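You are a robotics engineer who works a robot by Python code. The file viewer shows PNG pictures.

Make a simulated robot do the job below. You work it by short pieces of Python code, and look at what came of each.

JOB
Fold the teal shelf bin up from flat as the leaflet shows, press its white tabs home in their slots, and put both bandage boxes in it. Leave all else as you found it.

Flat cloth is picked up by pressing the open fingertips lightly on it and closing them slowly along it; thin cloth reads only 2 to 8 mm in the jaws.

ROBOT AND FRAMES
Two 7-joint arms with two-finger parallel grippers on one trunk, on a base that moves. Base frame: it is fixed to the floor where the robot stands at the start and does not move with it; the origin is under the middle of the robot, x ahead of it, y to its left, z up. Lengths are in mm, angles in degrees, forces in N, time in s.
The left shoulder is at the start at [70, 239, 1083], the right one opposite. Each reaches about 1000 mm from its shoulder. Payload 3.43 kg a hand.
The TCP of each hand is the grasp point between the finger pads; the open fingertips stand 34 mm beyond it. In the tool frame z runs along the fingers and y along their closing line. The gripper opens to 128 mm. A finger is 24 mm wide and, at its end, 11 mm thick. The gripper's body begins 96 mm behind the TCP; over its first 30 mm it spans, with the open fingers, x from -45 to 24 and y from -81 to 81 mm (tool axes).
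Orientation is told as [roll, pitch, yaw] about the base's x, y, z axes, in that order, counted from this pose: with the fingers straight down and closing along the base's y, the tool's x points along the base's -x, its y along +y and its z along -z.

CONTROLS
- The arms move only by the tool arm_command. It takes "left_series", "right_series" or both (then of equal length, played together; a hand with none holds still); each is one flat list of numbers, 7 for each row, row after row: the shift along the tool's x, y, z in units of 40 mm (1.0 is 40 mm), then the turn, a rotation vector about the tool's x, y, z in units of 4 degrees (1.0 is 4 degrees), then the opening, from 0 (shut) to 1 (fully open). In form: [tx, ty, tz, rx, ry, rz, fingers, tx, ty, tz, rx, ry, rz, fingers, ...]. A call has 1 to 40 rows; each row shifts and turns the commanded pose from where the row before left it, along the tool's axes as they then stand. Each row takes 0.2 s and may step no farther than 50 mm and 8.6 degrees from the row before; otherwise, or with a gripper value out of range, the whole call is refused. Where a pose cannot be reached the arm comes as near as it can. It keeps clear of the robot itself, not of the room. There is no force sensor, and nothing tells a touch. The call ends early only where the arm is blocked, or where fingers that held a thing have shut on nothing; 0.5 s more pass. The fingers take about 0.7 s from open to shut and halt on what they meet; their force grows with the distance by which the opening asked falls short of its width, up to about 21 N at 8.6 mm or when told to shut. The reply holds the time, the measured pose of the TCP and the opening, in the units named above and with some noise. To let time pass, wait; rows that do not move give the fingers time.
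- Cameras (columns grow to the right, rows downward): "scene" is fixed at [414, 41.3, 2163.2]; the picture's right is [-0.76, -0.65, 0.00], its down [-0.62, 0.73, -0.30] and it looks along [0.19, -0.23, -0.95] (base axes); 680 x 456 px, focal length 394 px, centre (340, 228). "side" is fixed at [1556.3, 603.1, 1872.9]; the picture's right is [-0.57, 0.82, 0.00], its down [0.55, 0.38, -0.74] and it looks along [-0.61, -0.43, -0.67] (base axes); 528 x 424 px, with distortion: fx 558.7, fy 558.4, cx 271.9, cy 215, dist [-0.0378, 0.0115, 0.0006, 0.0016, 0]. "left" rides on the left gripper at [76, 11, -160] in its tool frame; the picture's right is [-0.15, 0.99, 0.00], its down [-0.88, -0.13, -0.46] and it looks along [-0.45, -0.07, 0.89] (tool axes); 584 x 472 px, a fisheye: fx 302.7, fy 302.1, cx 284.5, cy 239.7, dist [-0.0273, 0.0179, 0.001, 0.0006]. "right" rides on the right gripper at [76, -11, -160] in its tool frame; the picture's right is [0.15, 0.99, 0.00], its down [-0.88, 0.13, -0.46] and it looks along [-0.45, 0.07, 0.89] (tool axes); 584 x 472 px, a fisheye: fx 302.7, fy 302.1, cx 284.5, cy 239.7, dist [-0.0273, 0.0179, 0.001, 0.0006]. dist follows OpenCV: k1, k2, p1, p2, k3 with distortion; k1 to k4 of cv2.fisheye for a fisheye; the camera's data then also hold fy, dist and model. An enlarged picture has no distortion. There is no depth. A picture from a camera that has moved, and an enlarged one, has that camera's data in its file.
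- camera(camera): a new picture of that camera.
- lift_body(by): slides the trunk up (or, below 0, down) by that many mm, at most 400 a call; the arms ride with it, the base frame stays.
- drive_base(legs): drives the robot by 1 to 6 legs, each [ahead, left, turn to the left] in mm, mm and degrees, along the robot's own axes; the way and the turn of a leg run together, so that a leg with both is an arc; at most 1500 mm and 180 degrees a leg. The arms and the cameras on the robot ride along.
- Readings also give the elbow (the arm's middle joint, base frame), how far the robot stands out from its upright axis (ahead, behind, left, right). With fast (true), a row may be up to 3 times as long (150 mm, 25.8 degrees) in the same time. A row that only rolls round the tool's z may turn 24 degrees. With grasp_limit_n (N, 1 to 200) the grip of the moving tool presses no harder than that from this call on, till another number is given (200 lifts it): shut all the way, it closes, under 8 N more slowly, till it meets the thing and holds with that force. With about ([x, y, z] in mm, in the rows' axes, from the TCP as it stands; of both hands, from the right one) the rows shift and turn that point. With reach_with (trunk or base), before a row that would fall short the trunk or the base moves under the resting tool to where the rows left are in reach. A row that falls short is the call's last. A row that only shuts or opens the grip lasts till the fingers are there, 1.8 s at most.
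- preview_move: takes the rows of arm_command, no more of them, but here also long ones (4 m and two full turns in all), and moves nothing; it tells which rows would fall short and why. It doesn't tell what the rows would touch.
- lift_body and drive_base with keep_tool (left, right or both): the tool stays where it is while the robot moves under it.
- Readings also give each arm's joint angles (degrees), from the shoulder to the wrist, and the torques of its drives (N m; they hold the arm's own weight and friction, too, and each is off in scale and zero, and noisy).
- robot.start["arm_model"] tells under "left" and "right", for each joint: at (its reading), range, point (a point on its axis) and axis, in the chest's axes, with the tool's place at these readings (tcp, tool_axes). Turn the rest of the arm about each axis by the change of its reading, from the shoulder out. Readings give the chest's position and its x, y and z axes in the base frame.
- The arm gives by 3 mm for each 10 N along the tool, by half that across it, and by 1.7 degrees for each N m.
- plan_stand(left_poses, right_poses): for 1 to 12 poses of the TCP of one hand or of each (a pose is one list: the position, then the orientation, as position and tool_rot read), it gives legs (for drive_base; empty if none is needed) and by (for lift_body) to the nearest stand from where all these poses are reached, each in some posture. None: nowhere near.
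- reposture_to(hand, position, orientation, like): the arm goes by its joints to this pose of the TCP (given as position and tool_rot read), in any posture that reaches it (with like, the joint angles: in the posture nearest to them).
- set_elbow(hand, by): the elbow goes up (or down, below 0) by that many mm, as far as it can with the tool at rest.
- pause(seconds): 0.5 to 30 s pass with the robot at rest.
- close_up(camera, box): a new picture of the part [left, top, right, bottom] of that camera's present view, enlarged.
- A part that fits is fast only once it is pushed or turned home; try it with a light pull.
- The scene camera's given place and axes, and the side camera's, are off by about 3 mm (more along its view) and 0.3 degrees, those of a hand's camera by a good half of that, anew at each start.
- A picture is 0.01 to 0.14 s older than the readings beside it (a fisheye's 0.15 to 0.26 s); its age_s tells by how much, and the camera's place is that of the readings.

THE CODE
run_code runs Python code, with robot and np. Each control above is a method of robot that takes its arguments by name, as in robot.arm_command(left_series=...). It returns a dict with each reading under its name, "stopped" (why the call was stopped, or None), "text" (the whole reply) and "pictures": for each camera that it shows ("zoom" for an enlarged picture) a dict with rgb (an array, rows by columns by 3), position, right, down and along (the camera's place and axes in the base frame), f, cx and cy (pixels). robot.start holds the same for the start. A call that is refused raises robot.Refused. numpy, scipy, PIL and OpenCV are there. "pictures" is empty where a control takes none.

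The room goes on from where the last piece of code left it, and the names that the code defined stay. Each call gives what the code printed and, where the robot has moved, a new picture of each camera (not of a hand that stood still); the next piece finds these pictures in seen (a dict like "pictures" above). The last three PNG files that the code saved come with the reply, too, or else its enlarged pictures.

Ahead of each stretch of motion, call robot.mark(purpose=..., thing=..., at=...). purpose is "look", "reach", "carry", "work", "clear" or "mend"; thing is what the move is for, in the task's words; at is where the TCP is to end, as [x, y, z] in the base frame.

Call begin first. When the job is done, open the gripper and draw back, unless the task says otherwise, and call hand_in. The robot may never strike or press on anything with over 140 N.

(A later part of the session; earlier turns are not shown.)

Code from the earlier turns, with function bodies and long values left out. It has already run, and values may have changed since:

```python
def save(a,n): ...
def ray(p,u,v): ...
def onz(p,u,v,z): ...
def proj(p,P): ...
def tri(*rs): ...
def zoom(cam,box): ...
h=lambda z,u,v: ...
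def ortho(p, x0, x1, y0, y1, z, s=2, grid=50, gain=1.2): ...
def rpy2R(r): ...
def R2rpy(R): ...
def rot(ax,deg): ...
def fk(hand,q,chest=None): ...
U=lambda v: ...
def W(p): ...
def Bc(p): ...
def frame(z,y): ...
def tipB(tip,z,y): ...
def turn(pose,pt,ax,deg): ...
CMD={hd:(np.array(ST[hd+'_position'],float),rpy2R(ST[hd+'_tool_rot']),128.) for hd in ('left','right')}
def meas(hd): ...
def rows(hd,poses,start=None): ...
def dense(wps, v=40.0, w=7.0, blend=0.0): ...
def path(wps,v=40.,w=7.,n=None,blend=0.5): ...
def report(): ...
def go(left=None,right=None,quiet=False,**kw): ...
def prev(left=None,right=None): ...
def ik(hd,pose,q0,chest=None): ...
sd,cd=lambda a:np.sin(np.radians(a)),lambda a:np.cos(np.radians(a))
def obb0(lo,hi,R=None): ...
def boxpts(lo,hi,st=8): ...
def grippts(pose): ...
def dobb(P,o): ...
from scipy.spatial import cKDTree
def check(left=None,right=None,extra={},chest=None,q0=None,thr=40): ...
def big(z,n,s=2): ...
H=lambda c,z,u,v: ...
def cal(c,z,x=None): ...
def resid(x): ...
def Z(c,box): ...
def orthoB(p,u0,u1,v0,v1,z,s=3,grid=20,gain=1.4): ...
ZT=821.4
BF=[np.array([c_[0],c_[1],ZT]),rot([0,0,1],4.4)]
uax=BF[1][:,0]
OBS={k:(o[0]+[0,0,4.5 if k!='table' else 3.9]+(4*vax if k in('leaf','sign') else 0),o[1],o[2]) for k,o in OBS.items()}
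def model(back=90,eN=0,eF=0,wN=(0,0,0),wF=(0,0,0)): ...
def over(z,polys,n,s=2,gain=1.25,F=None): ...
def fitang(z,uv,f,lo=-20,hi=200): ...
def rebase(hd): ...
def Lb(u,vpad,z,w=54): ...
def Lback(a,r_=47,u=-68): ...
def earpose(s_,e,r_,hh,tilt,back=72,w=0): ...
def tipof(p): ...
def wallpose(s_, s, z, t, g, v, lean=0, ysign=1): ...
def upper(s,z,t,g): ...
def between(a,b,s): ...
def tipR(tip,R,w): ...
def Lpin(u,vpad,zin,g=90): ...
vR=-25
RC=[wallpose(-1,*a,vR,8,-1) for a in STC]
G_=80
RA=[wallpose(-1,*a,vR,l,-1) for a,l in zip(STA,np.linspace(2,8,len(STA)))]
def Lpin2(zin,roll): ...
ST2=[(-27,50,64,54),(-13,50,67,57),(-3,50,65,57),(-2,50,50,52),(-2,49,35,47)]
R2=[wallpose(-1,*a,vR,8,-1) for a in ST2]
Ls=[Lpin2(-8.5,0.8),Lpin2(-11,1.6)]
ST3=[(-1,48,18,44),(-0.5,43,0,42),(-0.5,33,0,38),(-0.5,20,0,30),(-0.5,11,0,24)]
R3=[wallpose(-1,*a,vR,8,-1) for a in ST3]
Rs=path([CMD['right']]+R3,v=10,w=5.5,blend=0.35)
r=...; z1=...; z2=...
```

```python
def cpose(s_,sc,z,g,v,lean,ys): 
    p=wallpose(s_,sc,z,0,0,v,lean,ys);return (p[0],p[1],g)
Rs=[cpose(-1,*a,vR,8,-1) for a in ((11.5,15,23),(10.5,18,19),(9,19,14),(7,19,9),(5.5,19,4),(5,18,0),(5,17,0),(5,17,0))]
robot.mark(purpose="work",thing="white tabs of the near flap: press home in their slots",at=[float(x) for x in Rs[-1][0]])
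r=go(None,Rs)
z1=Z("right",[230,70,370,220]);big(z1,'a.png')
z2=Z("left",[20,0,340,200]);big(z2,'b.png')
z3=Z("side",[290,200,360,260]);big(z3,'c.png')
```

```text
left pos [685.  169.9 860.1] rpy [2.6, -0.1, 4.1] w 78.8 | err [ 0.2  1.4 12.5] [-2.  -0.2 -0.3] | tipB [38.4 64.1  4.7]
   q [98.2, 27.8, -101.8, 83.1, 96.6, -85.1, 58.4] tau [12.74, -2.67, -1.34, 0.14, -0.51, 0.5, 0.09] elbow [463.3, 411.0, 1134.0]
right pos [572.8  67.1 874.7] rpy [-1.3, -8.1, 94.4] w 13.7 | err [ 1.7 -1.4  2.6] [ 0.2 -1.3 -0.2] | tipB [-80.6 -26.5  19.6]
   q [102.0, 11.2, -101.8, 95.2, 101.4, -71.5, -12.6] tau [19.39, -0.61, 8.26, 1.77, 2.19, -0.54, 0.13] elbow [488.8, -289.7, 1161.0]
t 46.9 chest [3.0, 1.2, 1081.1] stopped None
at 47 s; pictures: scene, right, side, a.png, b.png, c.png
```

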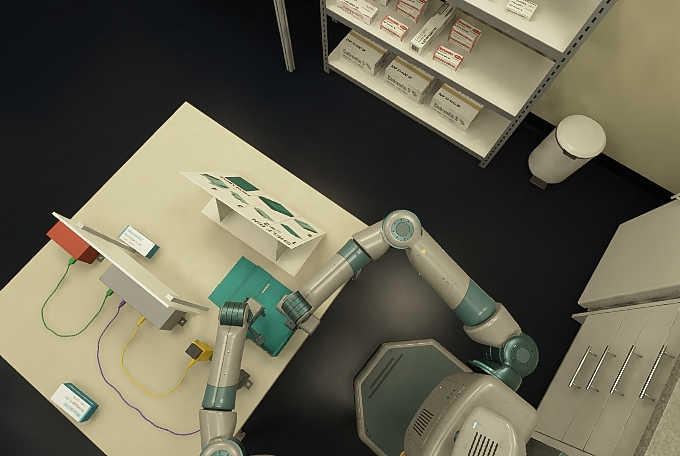

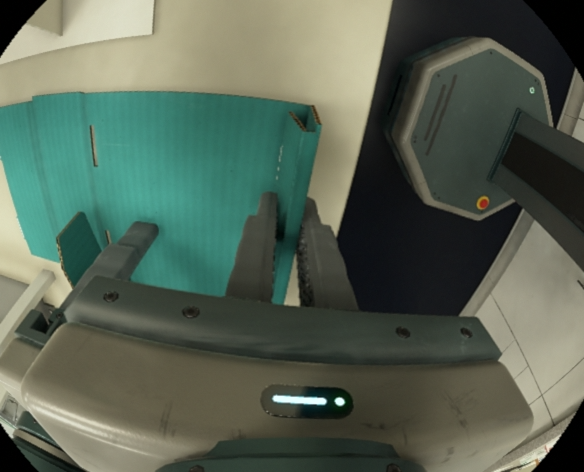

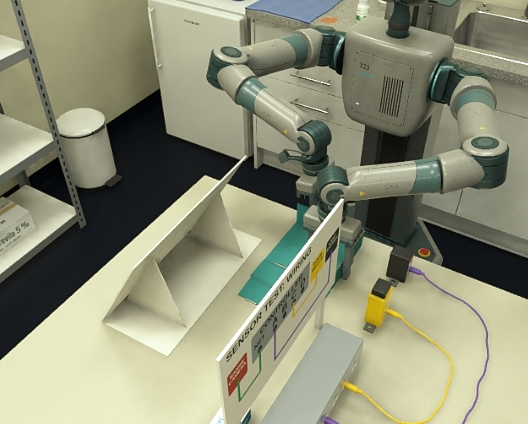

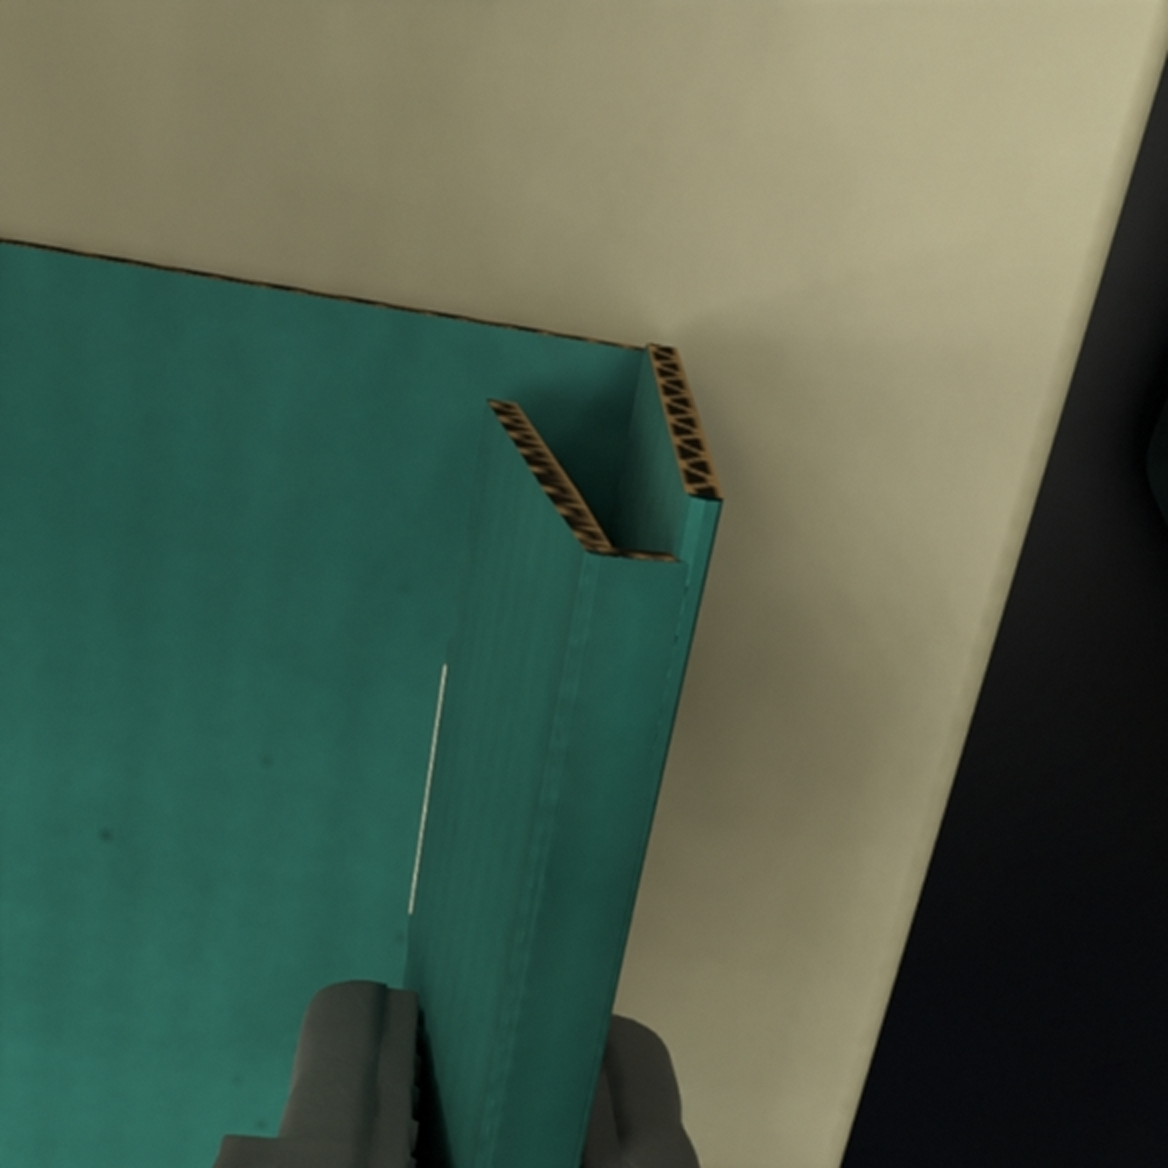

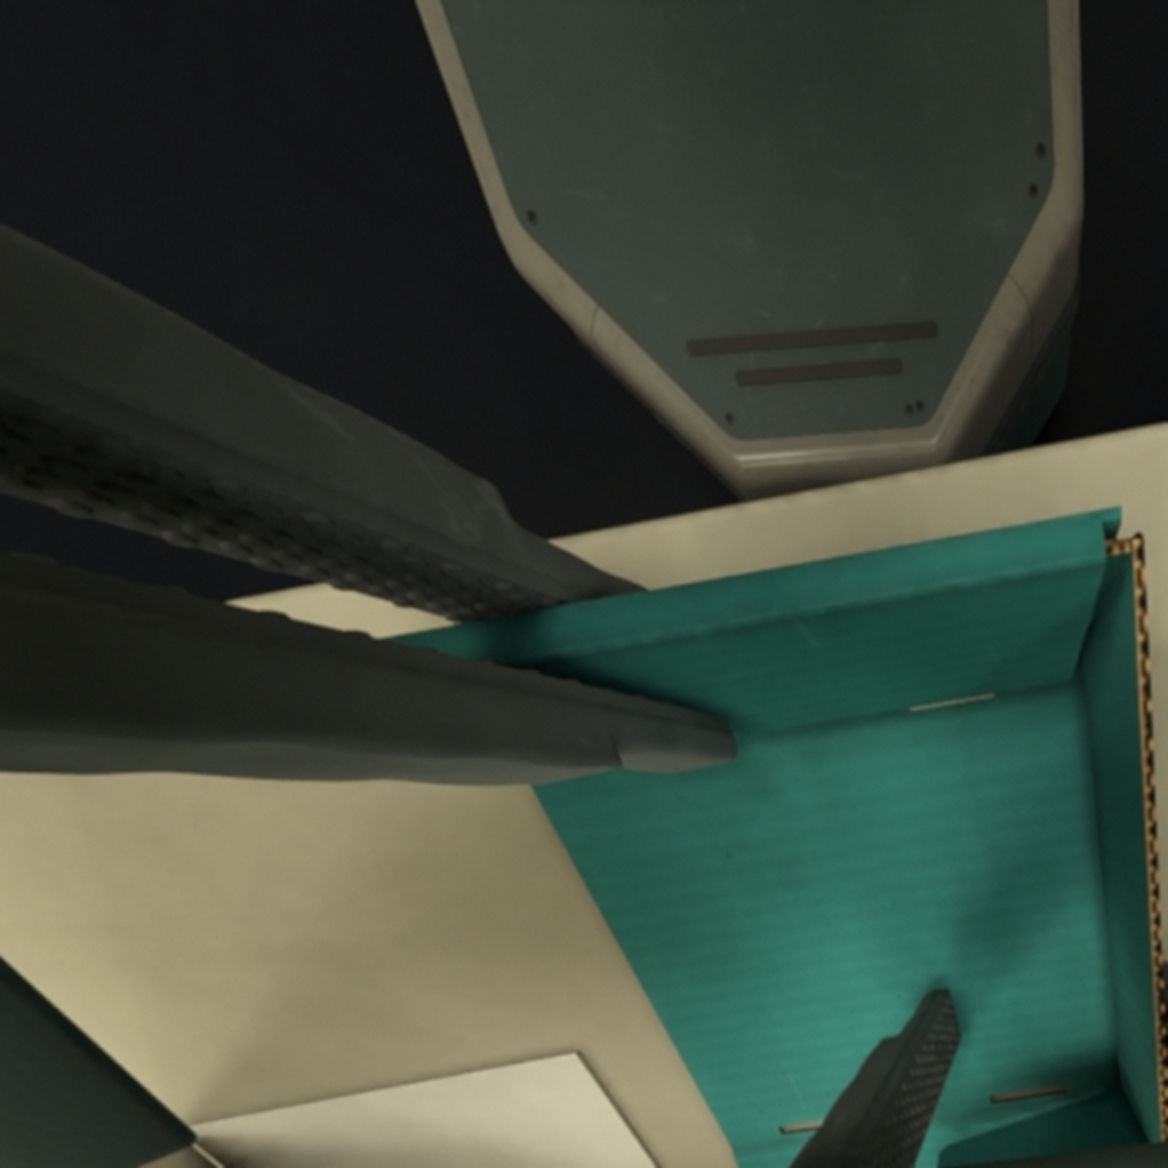

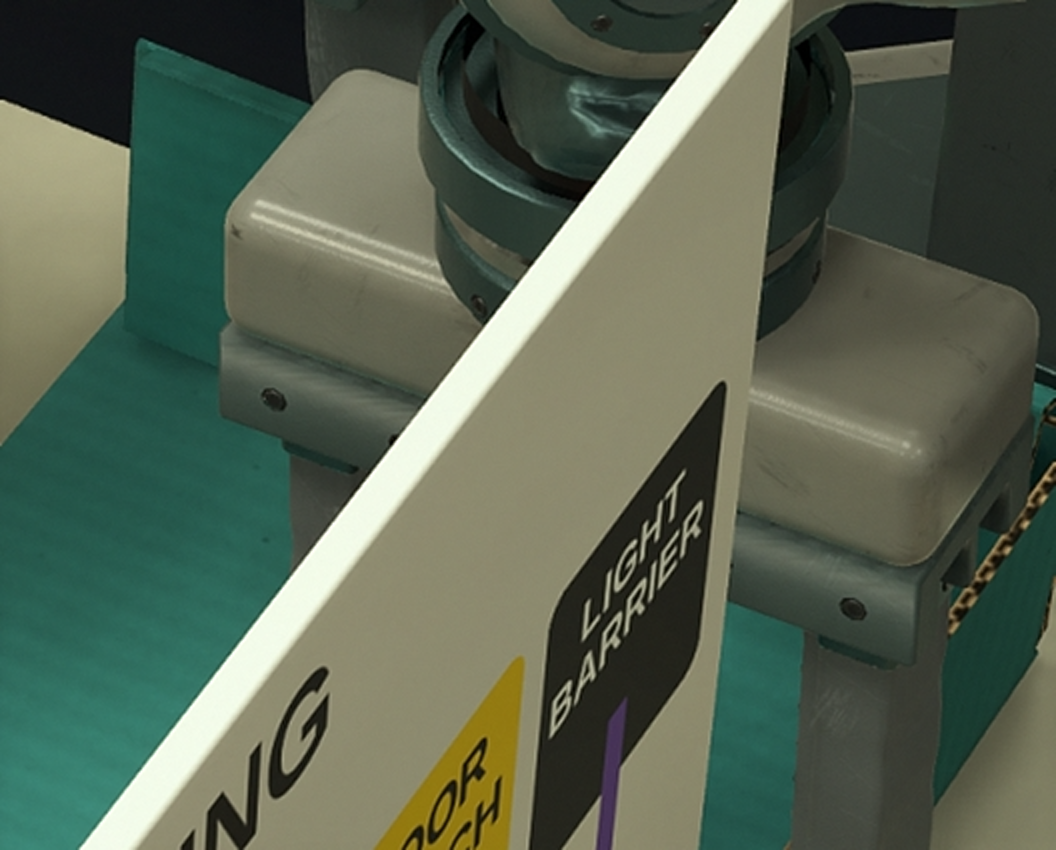

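```python
Rs=[cpose(-1,*a,vR,8,-1) for a in ((7,17,20),(8,15,21),(8,9,21),(8,4,21),(8,2.5,21),(7,4,14),(5,5,6),(3.5,5.5,0),(3,5.5,0),(3,5.5,0))]
r=go(None,Rs)
z1=Z("right",[230,70,370,220]);big(z1,'a.png')
z2=Z("left",[20,0,340,200]);big(z2,'b.png')
```

```text
left pos [685.  169.8 860. ] rpy [2.3, 0.0, 4.1] w 78.9 | err [ 0.2  1.3 12.4] [-2.3 -0.2 -0.3] | tipB [38.3 63.8  4.6]
   q [98.3, 27.9, -101.8, 83.3, 96.8, -85.1, 58.4] tau [13.01, -1.1, -1.64, -0.25, -0.98, 0.69, 0.21] elbow [463.3, 411.0, 1134.0]
right pos [571.3  67.6 858.3] rpy [-0.2, -8.0, 94.0] w 8.9 | err [ 2.2 -0.8 -2.3] [ 0.  -0.2 -0.4] | tipB [-82.7 -26.    3.2]
   q [100.4, 11.0, -102.2, 95.0, 100.8, -71.1, -12.4] tau [26.51, -1.74, 11.08, 2.73, 2.23, -1.0, 0.18] elbow [491.9, -290.6, 1154.9]
t 49.0 chest [3.6, -0.0, 1082.3] stopped None
at 49 s; pictures: scene, right, side, a.png, b.png
```

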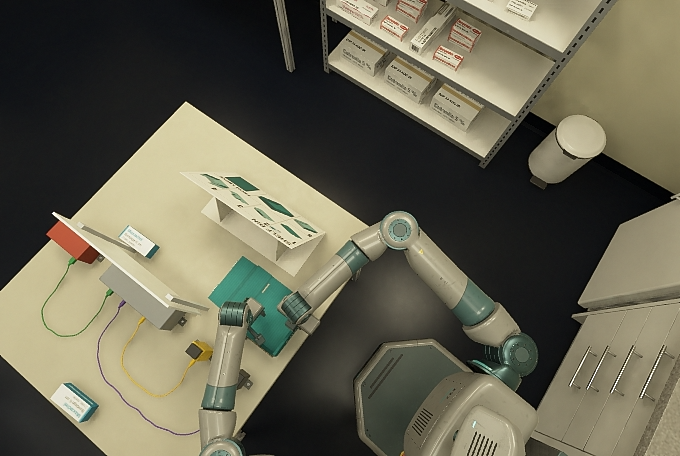

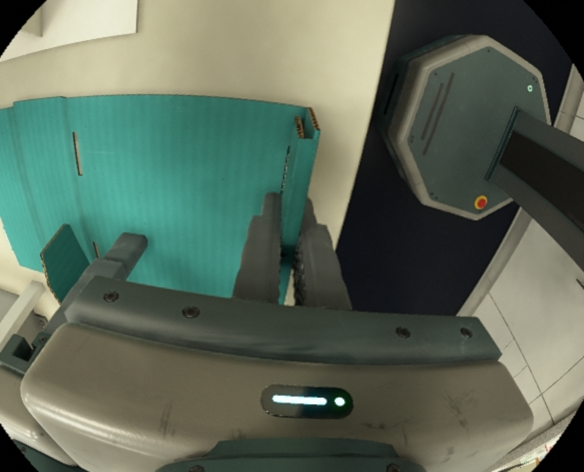

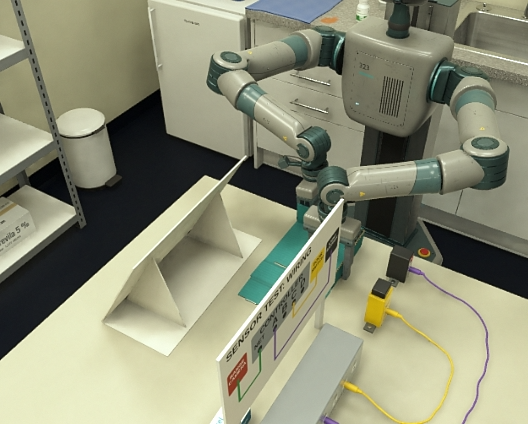

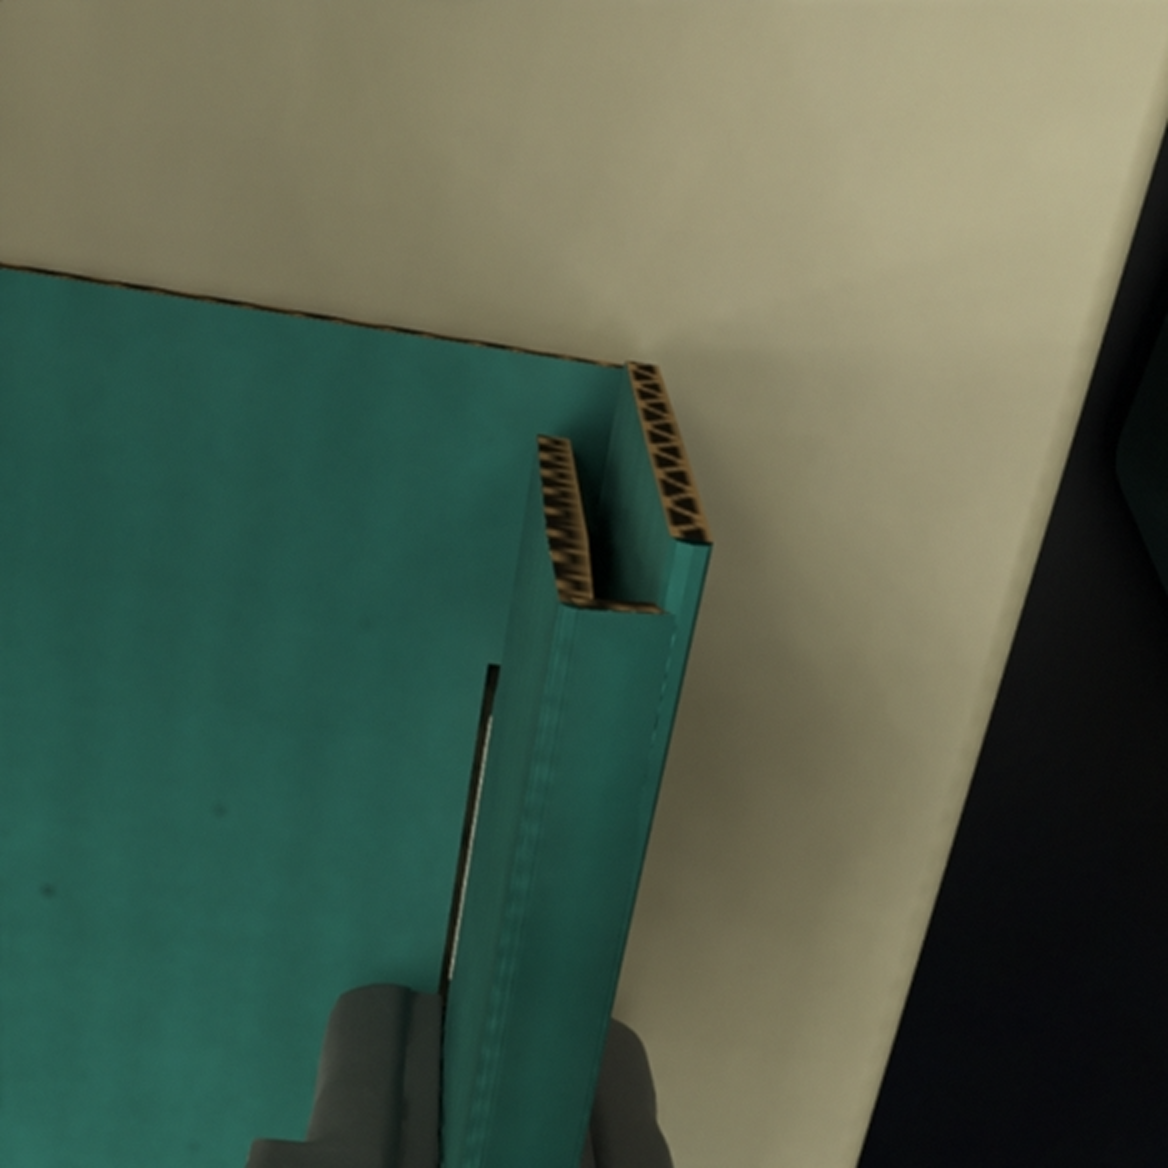

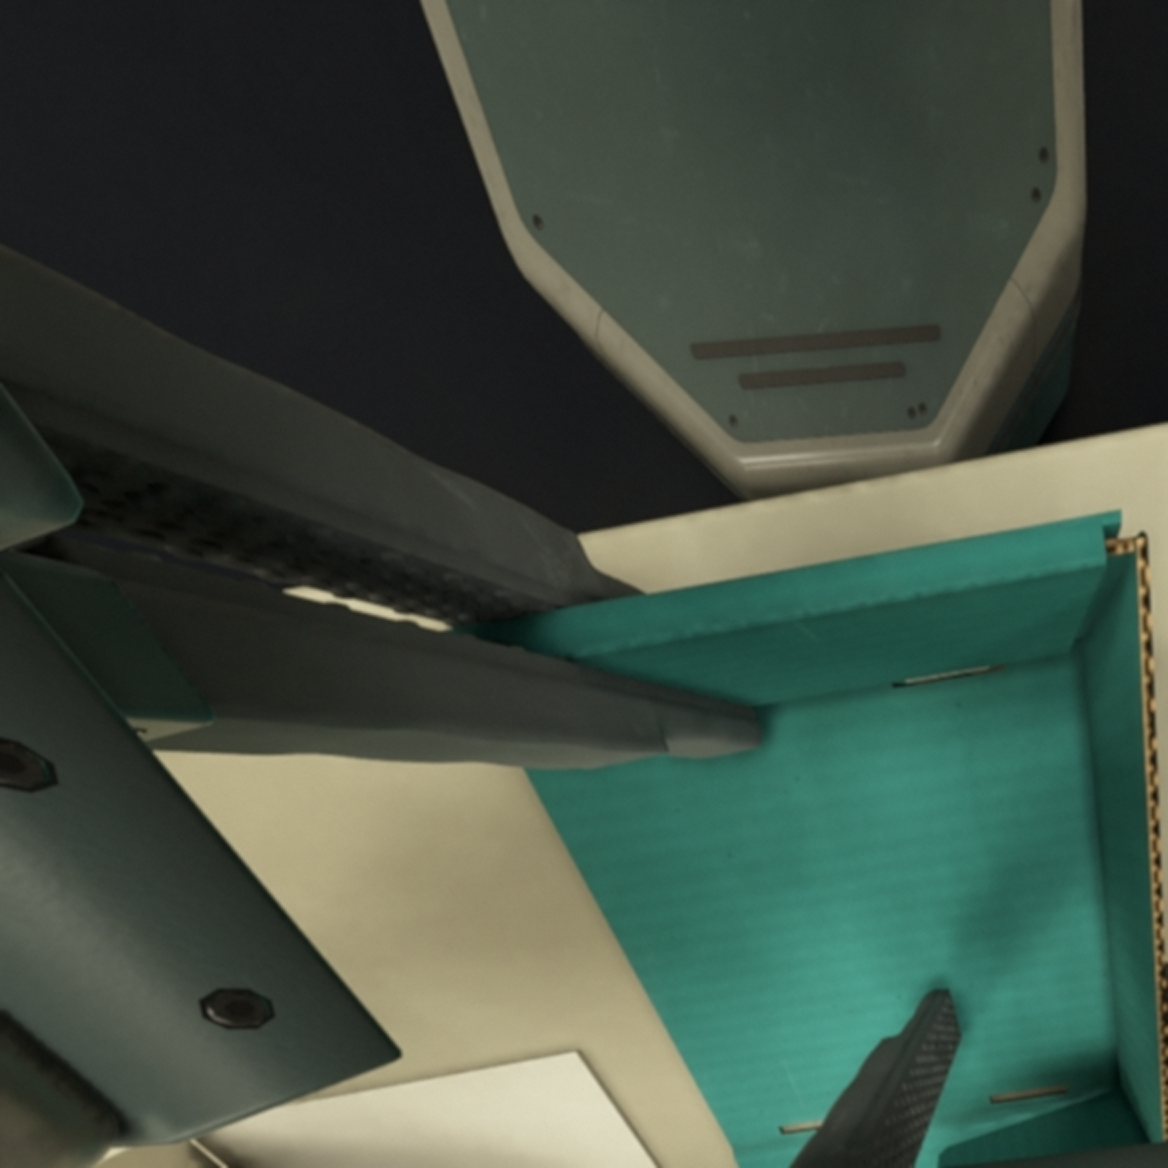

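```python
Rs=[cpose(-1,*a,vR,8,-1) for a in ((4.5,2,0),(5.3,0.5,0),(5.3,3,0),(5.3,4.5,20),(5.3,8,36),(5.3,12,40))]
r=go(None,Rs)
z1=Z("right",[230,70,370,220]);big(z1,'a.png')
z2=Z("left",[20,0,340,200]);big(z2,'b.png')
z3=Z("scene",[195,245,355,395]);over(z3,model(84,90,81,(90,90,90)),'c.png')
```

```text
left pos [684.8 169.5 860.1] rpy [2.5, -0.1, 4.2] w 79.0 | err [ 0.   1.  12.5] [-2.1 -0.3 -0.2] | tipB [38.2 63.7  4.7]
   q [98.2, 27.8, -101.8, 83.1, 96.7, -85.1, 58.3] tau [12.53, -1.61, -1.59, -0.5, -0.6, 0.29, 0.21] elbow [463.3, 411.0, 1134.0]
right pos [570.4  68.6 868.1] rpy [-0.1, -7.9, 94.4] w 39.5 | err [-1.  0.  1.] [-0.1 -0.1 -0. ] | tipB [-83.6 -25.   13. ]
   q [100.9, 11.1, -101.5, 94.8, 101.5, -72.0, -13.0] tau [24.76, 1.2, 10.77, -1.53, -0.1, 0.2, 0.08] elbow [490.6, -290.3, 1157.9]
t 50.6 chest [2.4, 0.6, 1081.7] stopped None
at 51 s; pictures: scene, right, side, a.png, b.png, c.png
```

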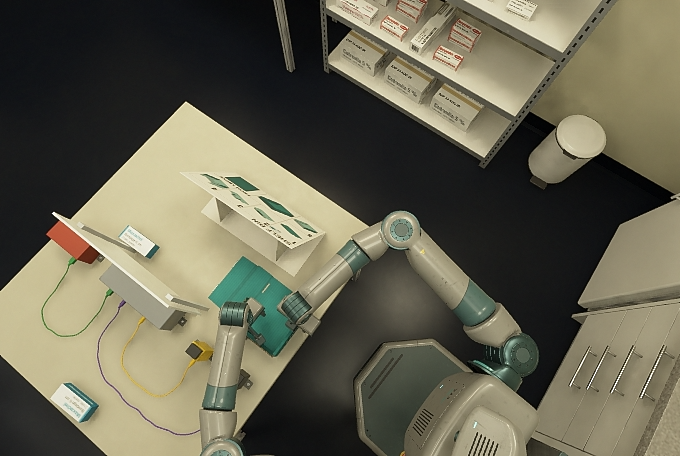

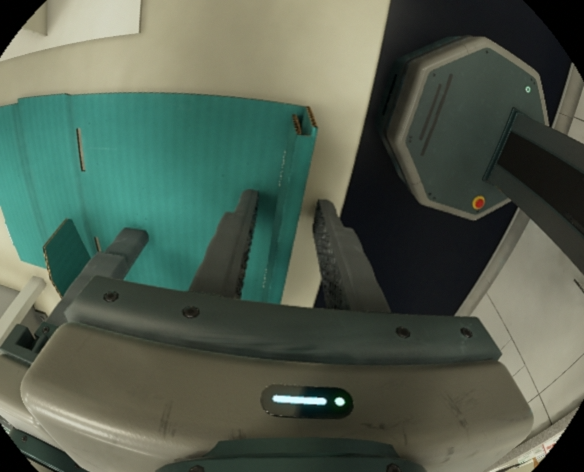

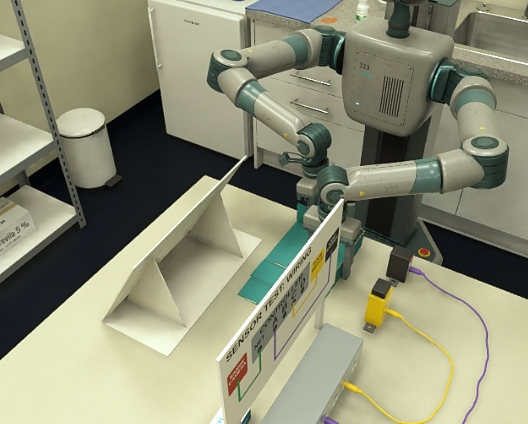

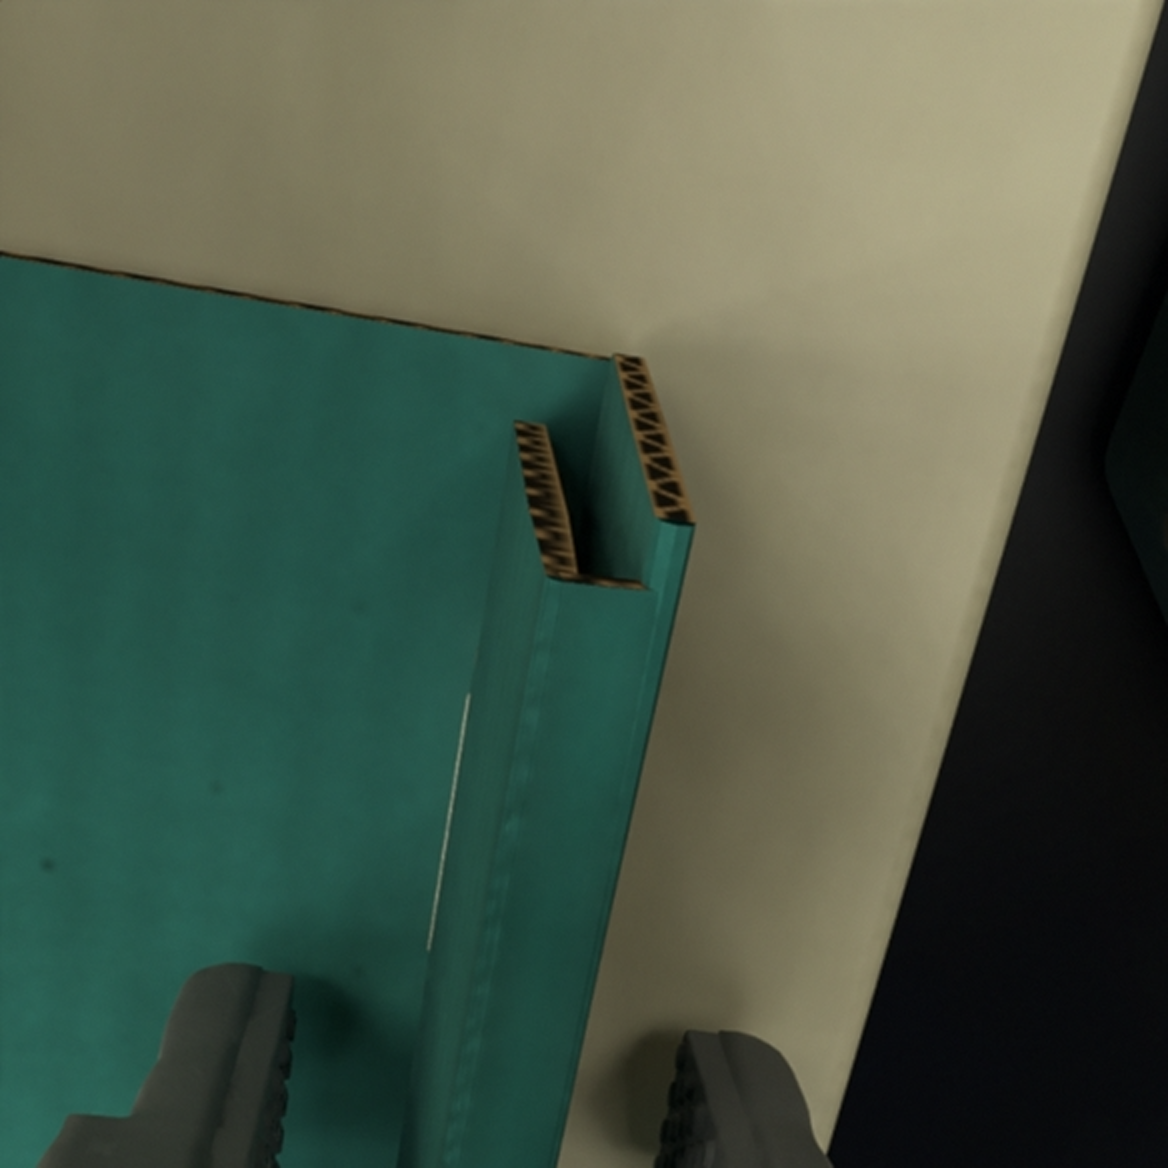

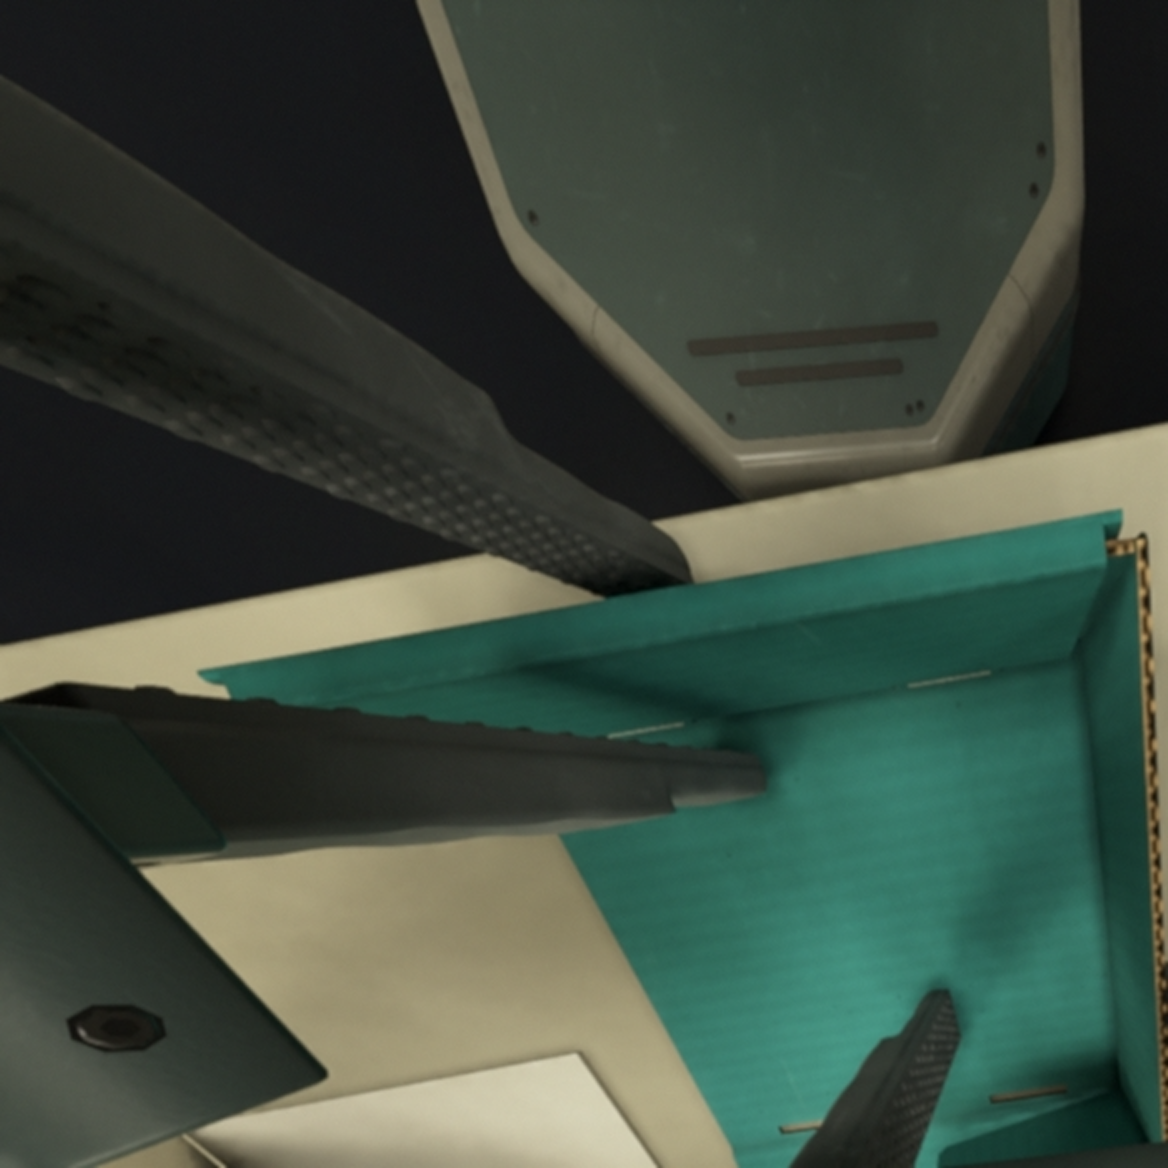

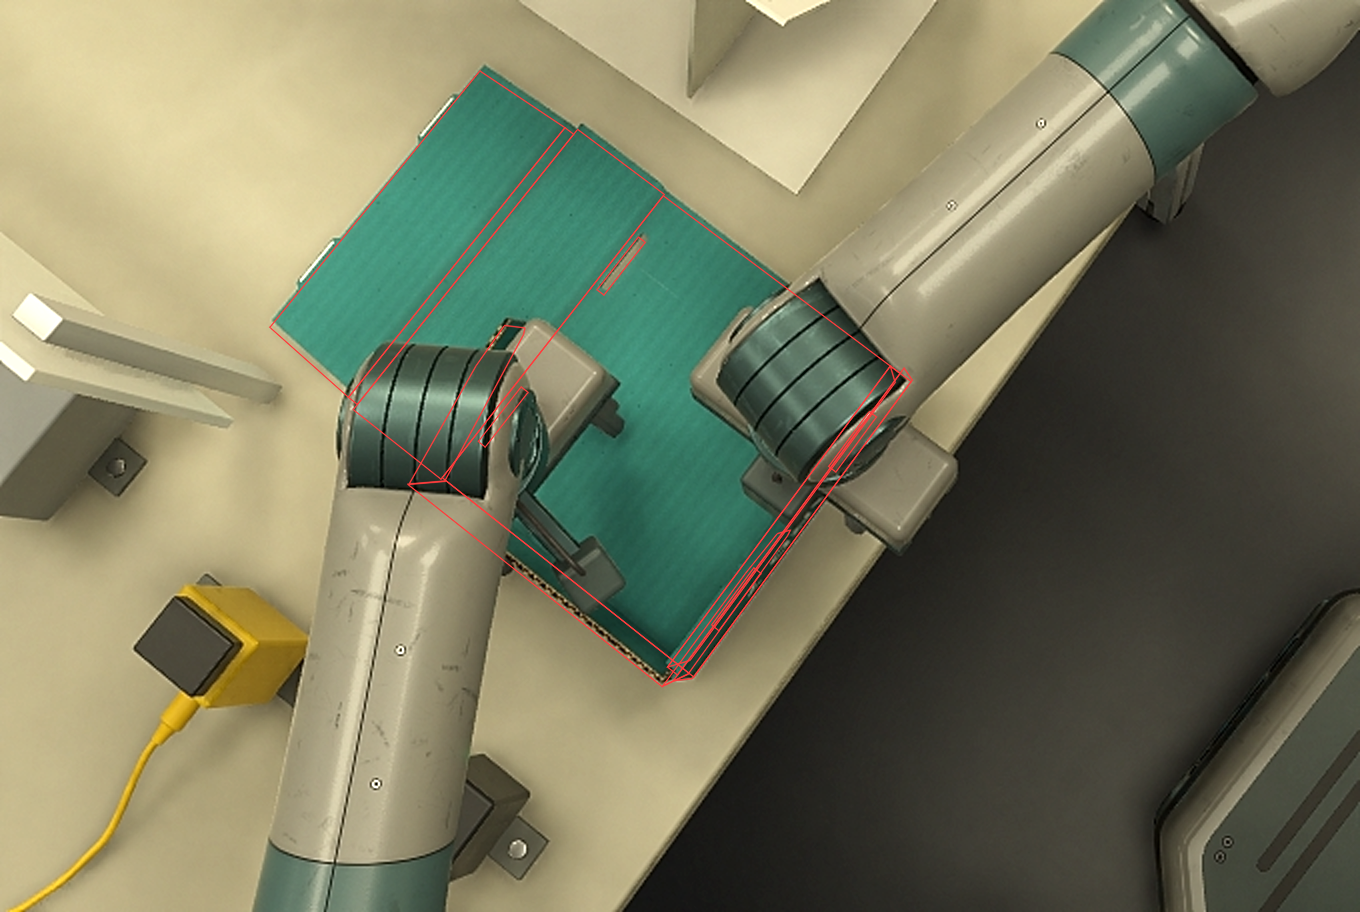

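```python
BF[0]=W([0.7,-2.0,0]);F1=[BF[0].copy(),BF[1].copy()]
def Lgrip(u,z,g,dv=0,roll=3): return (*tipB([u,97.4+z*sd(3)+dv,z],[0,-sd(roll),-cd(roll)],[0,1,0]),g)
LG=Lgrip(-36,7,0)
rel=(F1[1].T@(LG[0]-F1[0]),F1[1].T@LG[1])
def Fg(gx,gy,H_,yaw):
    R=rot([0,0,1],yaw);c=np.array([gx,gy,0])-R@rel[0];c[2]=ZT+H_;return [c,R]
def LofF(F): return (F[0]+F[1]@rel[0],F[1]@rel[1],0)
def FofL(p): R=p[1]@rel[1].T;return [p[0]-R@rel[0],R]
F2=Fg(731,136,0,-90);print(LG[0],F2[0])
carry=[LG,LofF(Fg(LG[0][0]-10,LG[0][1]-6,35,4.4)),LofF(Fg(560,170,60,-12)),LofF(Fg(555,160,62,-42)),LofF(Fg(600,148,62,-70)),LofF(Fg(690,138,61,-87)),LofF(Fg(731,136,60,-90))]
Lc=path(carry,v=32,w=6.5)
def binpts(polys): return np.concatenate([np.linspace(a,b,20) for p in polys for a,b in zip(p,np.roll(p,1,0))])
BP=binpts(model(85,90,81,(90,90,90)))
# right hand: up and away
Rw=CMD['right'][1]
Rup=[CMD['right'],cpose(-1,5.3,55,40,vR-4,8,-1),cpose(-1,3,88,40,vR-14,8,-1)]
BF[:]=F2
vF=-5
def farpose(a,H_=0,lean=8):
    p=wallpose(1,*a,vF,lean,1);return (p[0]+[0,0,H_],p[1],p[2])
Rpre2=farpose(upper(-175,40,48,0));print(Rpre2[0],R2rpy(Rpre2[1]))
BF[:]=F1
Rs=path(Rup+[(np.array([530,-70,950.]),between(Rw,Rpre2[1],0.3),20),(np.array([545,-215,935.]),between(Rw,Rpre2[1],0.75),0),Rpre2],v=36,w=7.5)
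Ls=[CMD['left']]*3+path([CMD['left'],Lpin(38,110,9,G_),Lpin(30,116,11,G_),Lgrip(-36,8,36)],v=18)+[Lgrip(-36,7,16),Lgrip(-36,7,0),Lgrip(-36,7,0),Lgrip(-36,7,0)]
q=check(Ls,Rs);check(Lc,[Rpre2],q0=q)
res={}
for i,p in enumerate(Lc):
    F=FofL(p);Pw=BP@F[1].T+F[0]
    for k,o in OBS.items(): res[k]=min(res.get(k,(1e9,0)),(round(float(dobb(Pw,o).min()),1),i))
    res['R']=min(res.get('R',(1e9,0)),(round(float(cKDTree(grippts(Rpre2)).query(Pw)[0].min()),1),i))
print(res)
r=robot.preview_move(left_series=rows('left',(Ls+Lc)[2:]));print(r['text'],len(Ls+Lc));r=robot.preview_move(right_series=rows('right',Rs));print(r['text'])
```

```text
[608.9 199.1 862.4] [631.5 100.  821.4]
[ 621.7 -193.4  878. ] [48.3 -5.3 -6. ]
{('left', 'grip', 'table'): (-11.8, 0), ('right', 'grip', 'table'): (16.8, 0), 'gg': (24.5, 1), 'ag': (36.4, 1)}
left n 15 q min [  97.4   26.3 -102.9   81.6   95.8  -85.9   58. ] max [  99.    39.6 -100.5  101.2   97.2  -81.2   64.9]
right n 18 q min [  91.5   10.8 -101.2   93.3  102.4  -76.7  -15.1] max [105.8  60.5 -96.6 110.8 125.9 -44.8  30.7]
{('left', 'grip', 'table'): (11.6, 0), ('right', 'grip', 'table'): (24.8, 18)}
left n 19 q min [  97.9   19.  -100.3   63.3   97.4  -94.8  -45.6] max [103.4  39.7 -93.2 108.7 102.8 -81.6  65.7]
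right n 1 q min [ 91.5  56.6 -99.8 101.7 125.9 -44.8  30.7] max [ 91.5  56.6 -99.8 101.7 125.9 -44.8  30.7]
{'table': (6.5, 0), 'black': (84.7, 0), 'yellow': (96.1, 0), 'sign': (49.9, 1), 'post': (18.2, 0), 'post2': (313.4, 0), 'ctrl': (81.0, 0), 'leaf': (57.0, 7), 'gusset': (-3.3, 3), 'gussetb': (31.7, 4), 'leafbase': (40.3, 0), 'R': (20.8, 9)}
every row is in reach 34
every row is in reach
at 51 s; pictures: scene, side
```

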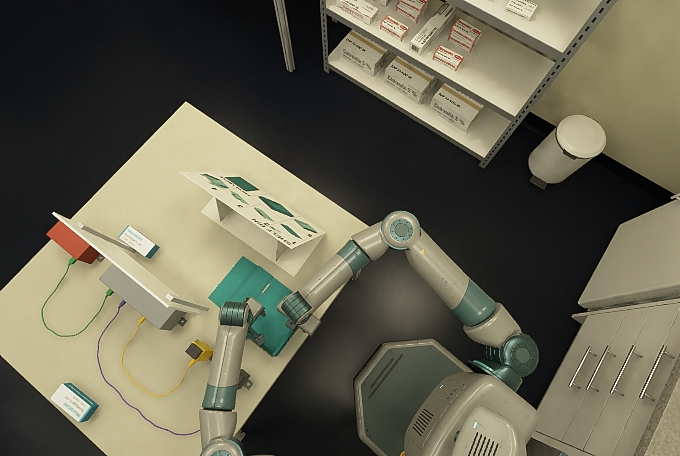

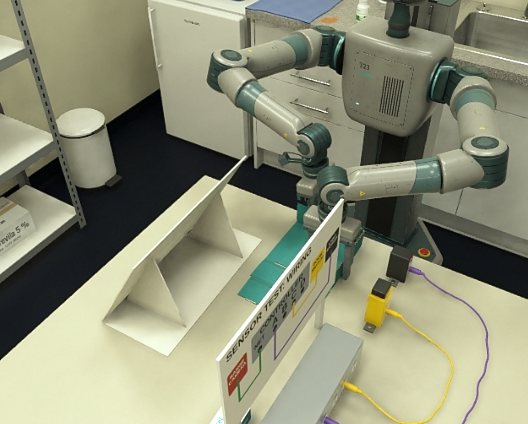

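```python
carry=[LG,LofF(Fg(597,199,32,4.4)),LofF(Fg(545,195,60,-3)),LofF(Fg(517,187,62,-24)),LofF(Fg(530,177,62,-48)),LofF(Fg(595,157,62,-72)),LofF(Fg(690,139,61,-87)),LofF(Fg(731,136,60,-90))]
Lc=path(carry,v=32,w=6.5)
res={}
for i,p in enumerate(Lc):
    F=FofL(p);Pw=BP@F[1].T+F[0]
    for k,o in OBS.items(): res[k]=min(res.get(k,(1e9,0)),(round(float(dobb(Pw,o).min()),1),i))
    res['R']=min(res.get('R',(1e9,0)),(round(float(cKDTree(grippts(Rpre2)).query(Pw)[0].min()),1),i))
print(res)
for p in Ls: print(tipof(p),round(p[2]))
robot.mark(purpose="reach",thing="teal shelf bin: take it by the back wall",at=[float(x) for x in LG[0]])
r=go(Ls,Rs)
z3=Z("scene",[195,245,355,395]);over(z3,model(87,90,81,(90,90,90)),'c.png')
z2=Z("side",[270,160,410,310]);over(z2,model(87,90,81,(90,90,90)),'b.png')
```

```text
{'table': (6.8, 0), 'black': (77.0, 13), 'yellow': (95.2, 0), 'sign': (45.7, 1), 'post': (17.3, 0), 'post2': (313.8, 0), 'ctrl': (80.3, 0), 'leaf': (60.3, 19), 'gusset': (17.1, 4), 'gussetb': (48.2, 4), 'leafbase': (41.2, 0), 'R': (43.8, 9)}
[37.3 66.  -7.7] 80
[37.3 66.  -7.7] 80
[37.3 66.  -7.7] 80
[37.4 66.6 -5. ] 80
[36.3 70.1  6.5] 80
[26.3 76.7 12.3] 77
[10.6 82.5 11.6] 67
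[-5.2 87.7 10.3] 57
[-20.9  92.8   9.1] 46
[-33.4  97.    8.2] 38
[-36.   97.8   8. ] 36
[-36.   97.8   7. ] 16
[-36.   97.8   7. ] 0
[-36.   97.8   7. ] 0
[-36.   97.8   7. ] 0
left pos [609.4 200.3 859.5] rpy [-2.9, 0.0, 4.5] w 2.4 | err [ 0.5  1.2 -2.9] [0.1 0.  0.1] | tipB [-35.4  99.    4.1]
   q [99.4, 40.1, -101.2, 102.4, 96.9, -80.8, 65.7] tau [23.91, -0.85, 4.43, -0.11, -0.2, 0.24, 0.05] elbow [415.5, 491.3, 1130.9]
right pos [ 620.3 -196.7  878.2] rpy [48.4, -5.3, -6.0] w 0.0 | err [-1.4 -3.3  0.2] [ 0.1  0.  -0. ] | tipB [ -48.4 -271.3   34.3]
   q [92.5, 57.7, -100.8, 103.1, 126.0, -44.2, 30.7] tau [19.56, -0.47, 10.73, 0.61, 0.26, 0.66, 0.22] elbow [323.3, -583.4, 1086.5]
t 54.9 chest [4.8, -1.2, 1082.3] stopped None
at 55 s; pictures: scene, right, left, side, c.png, b.png
```

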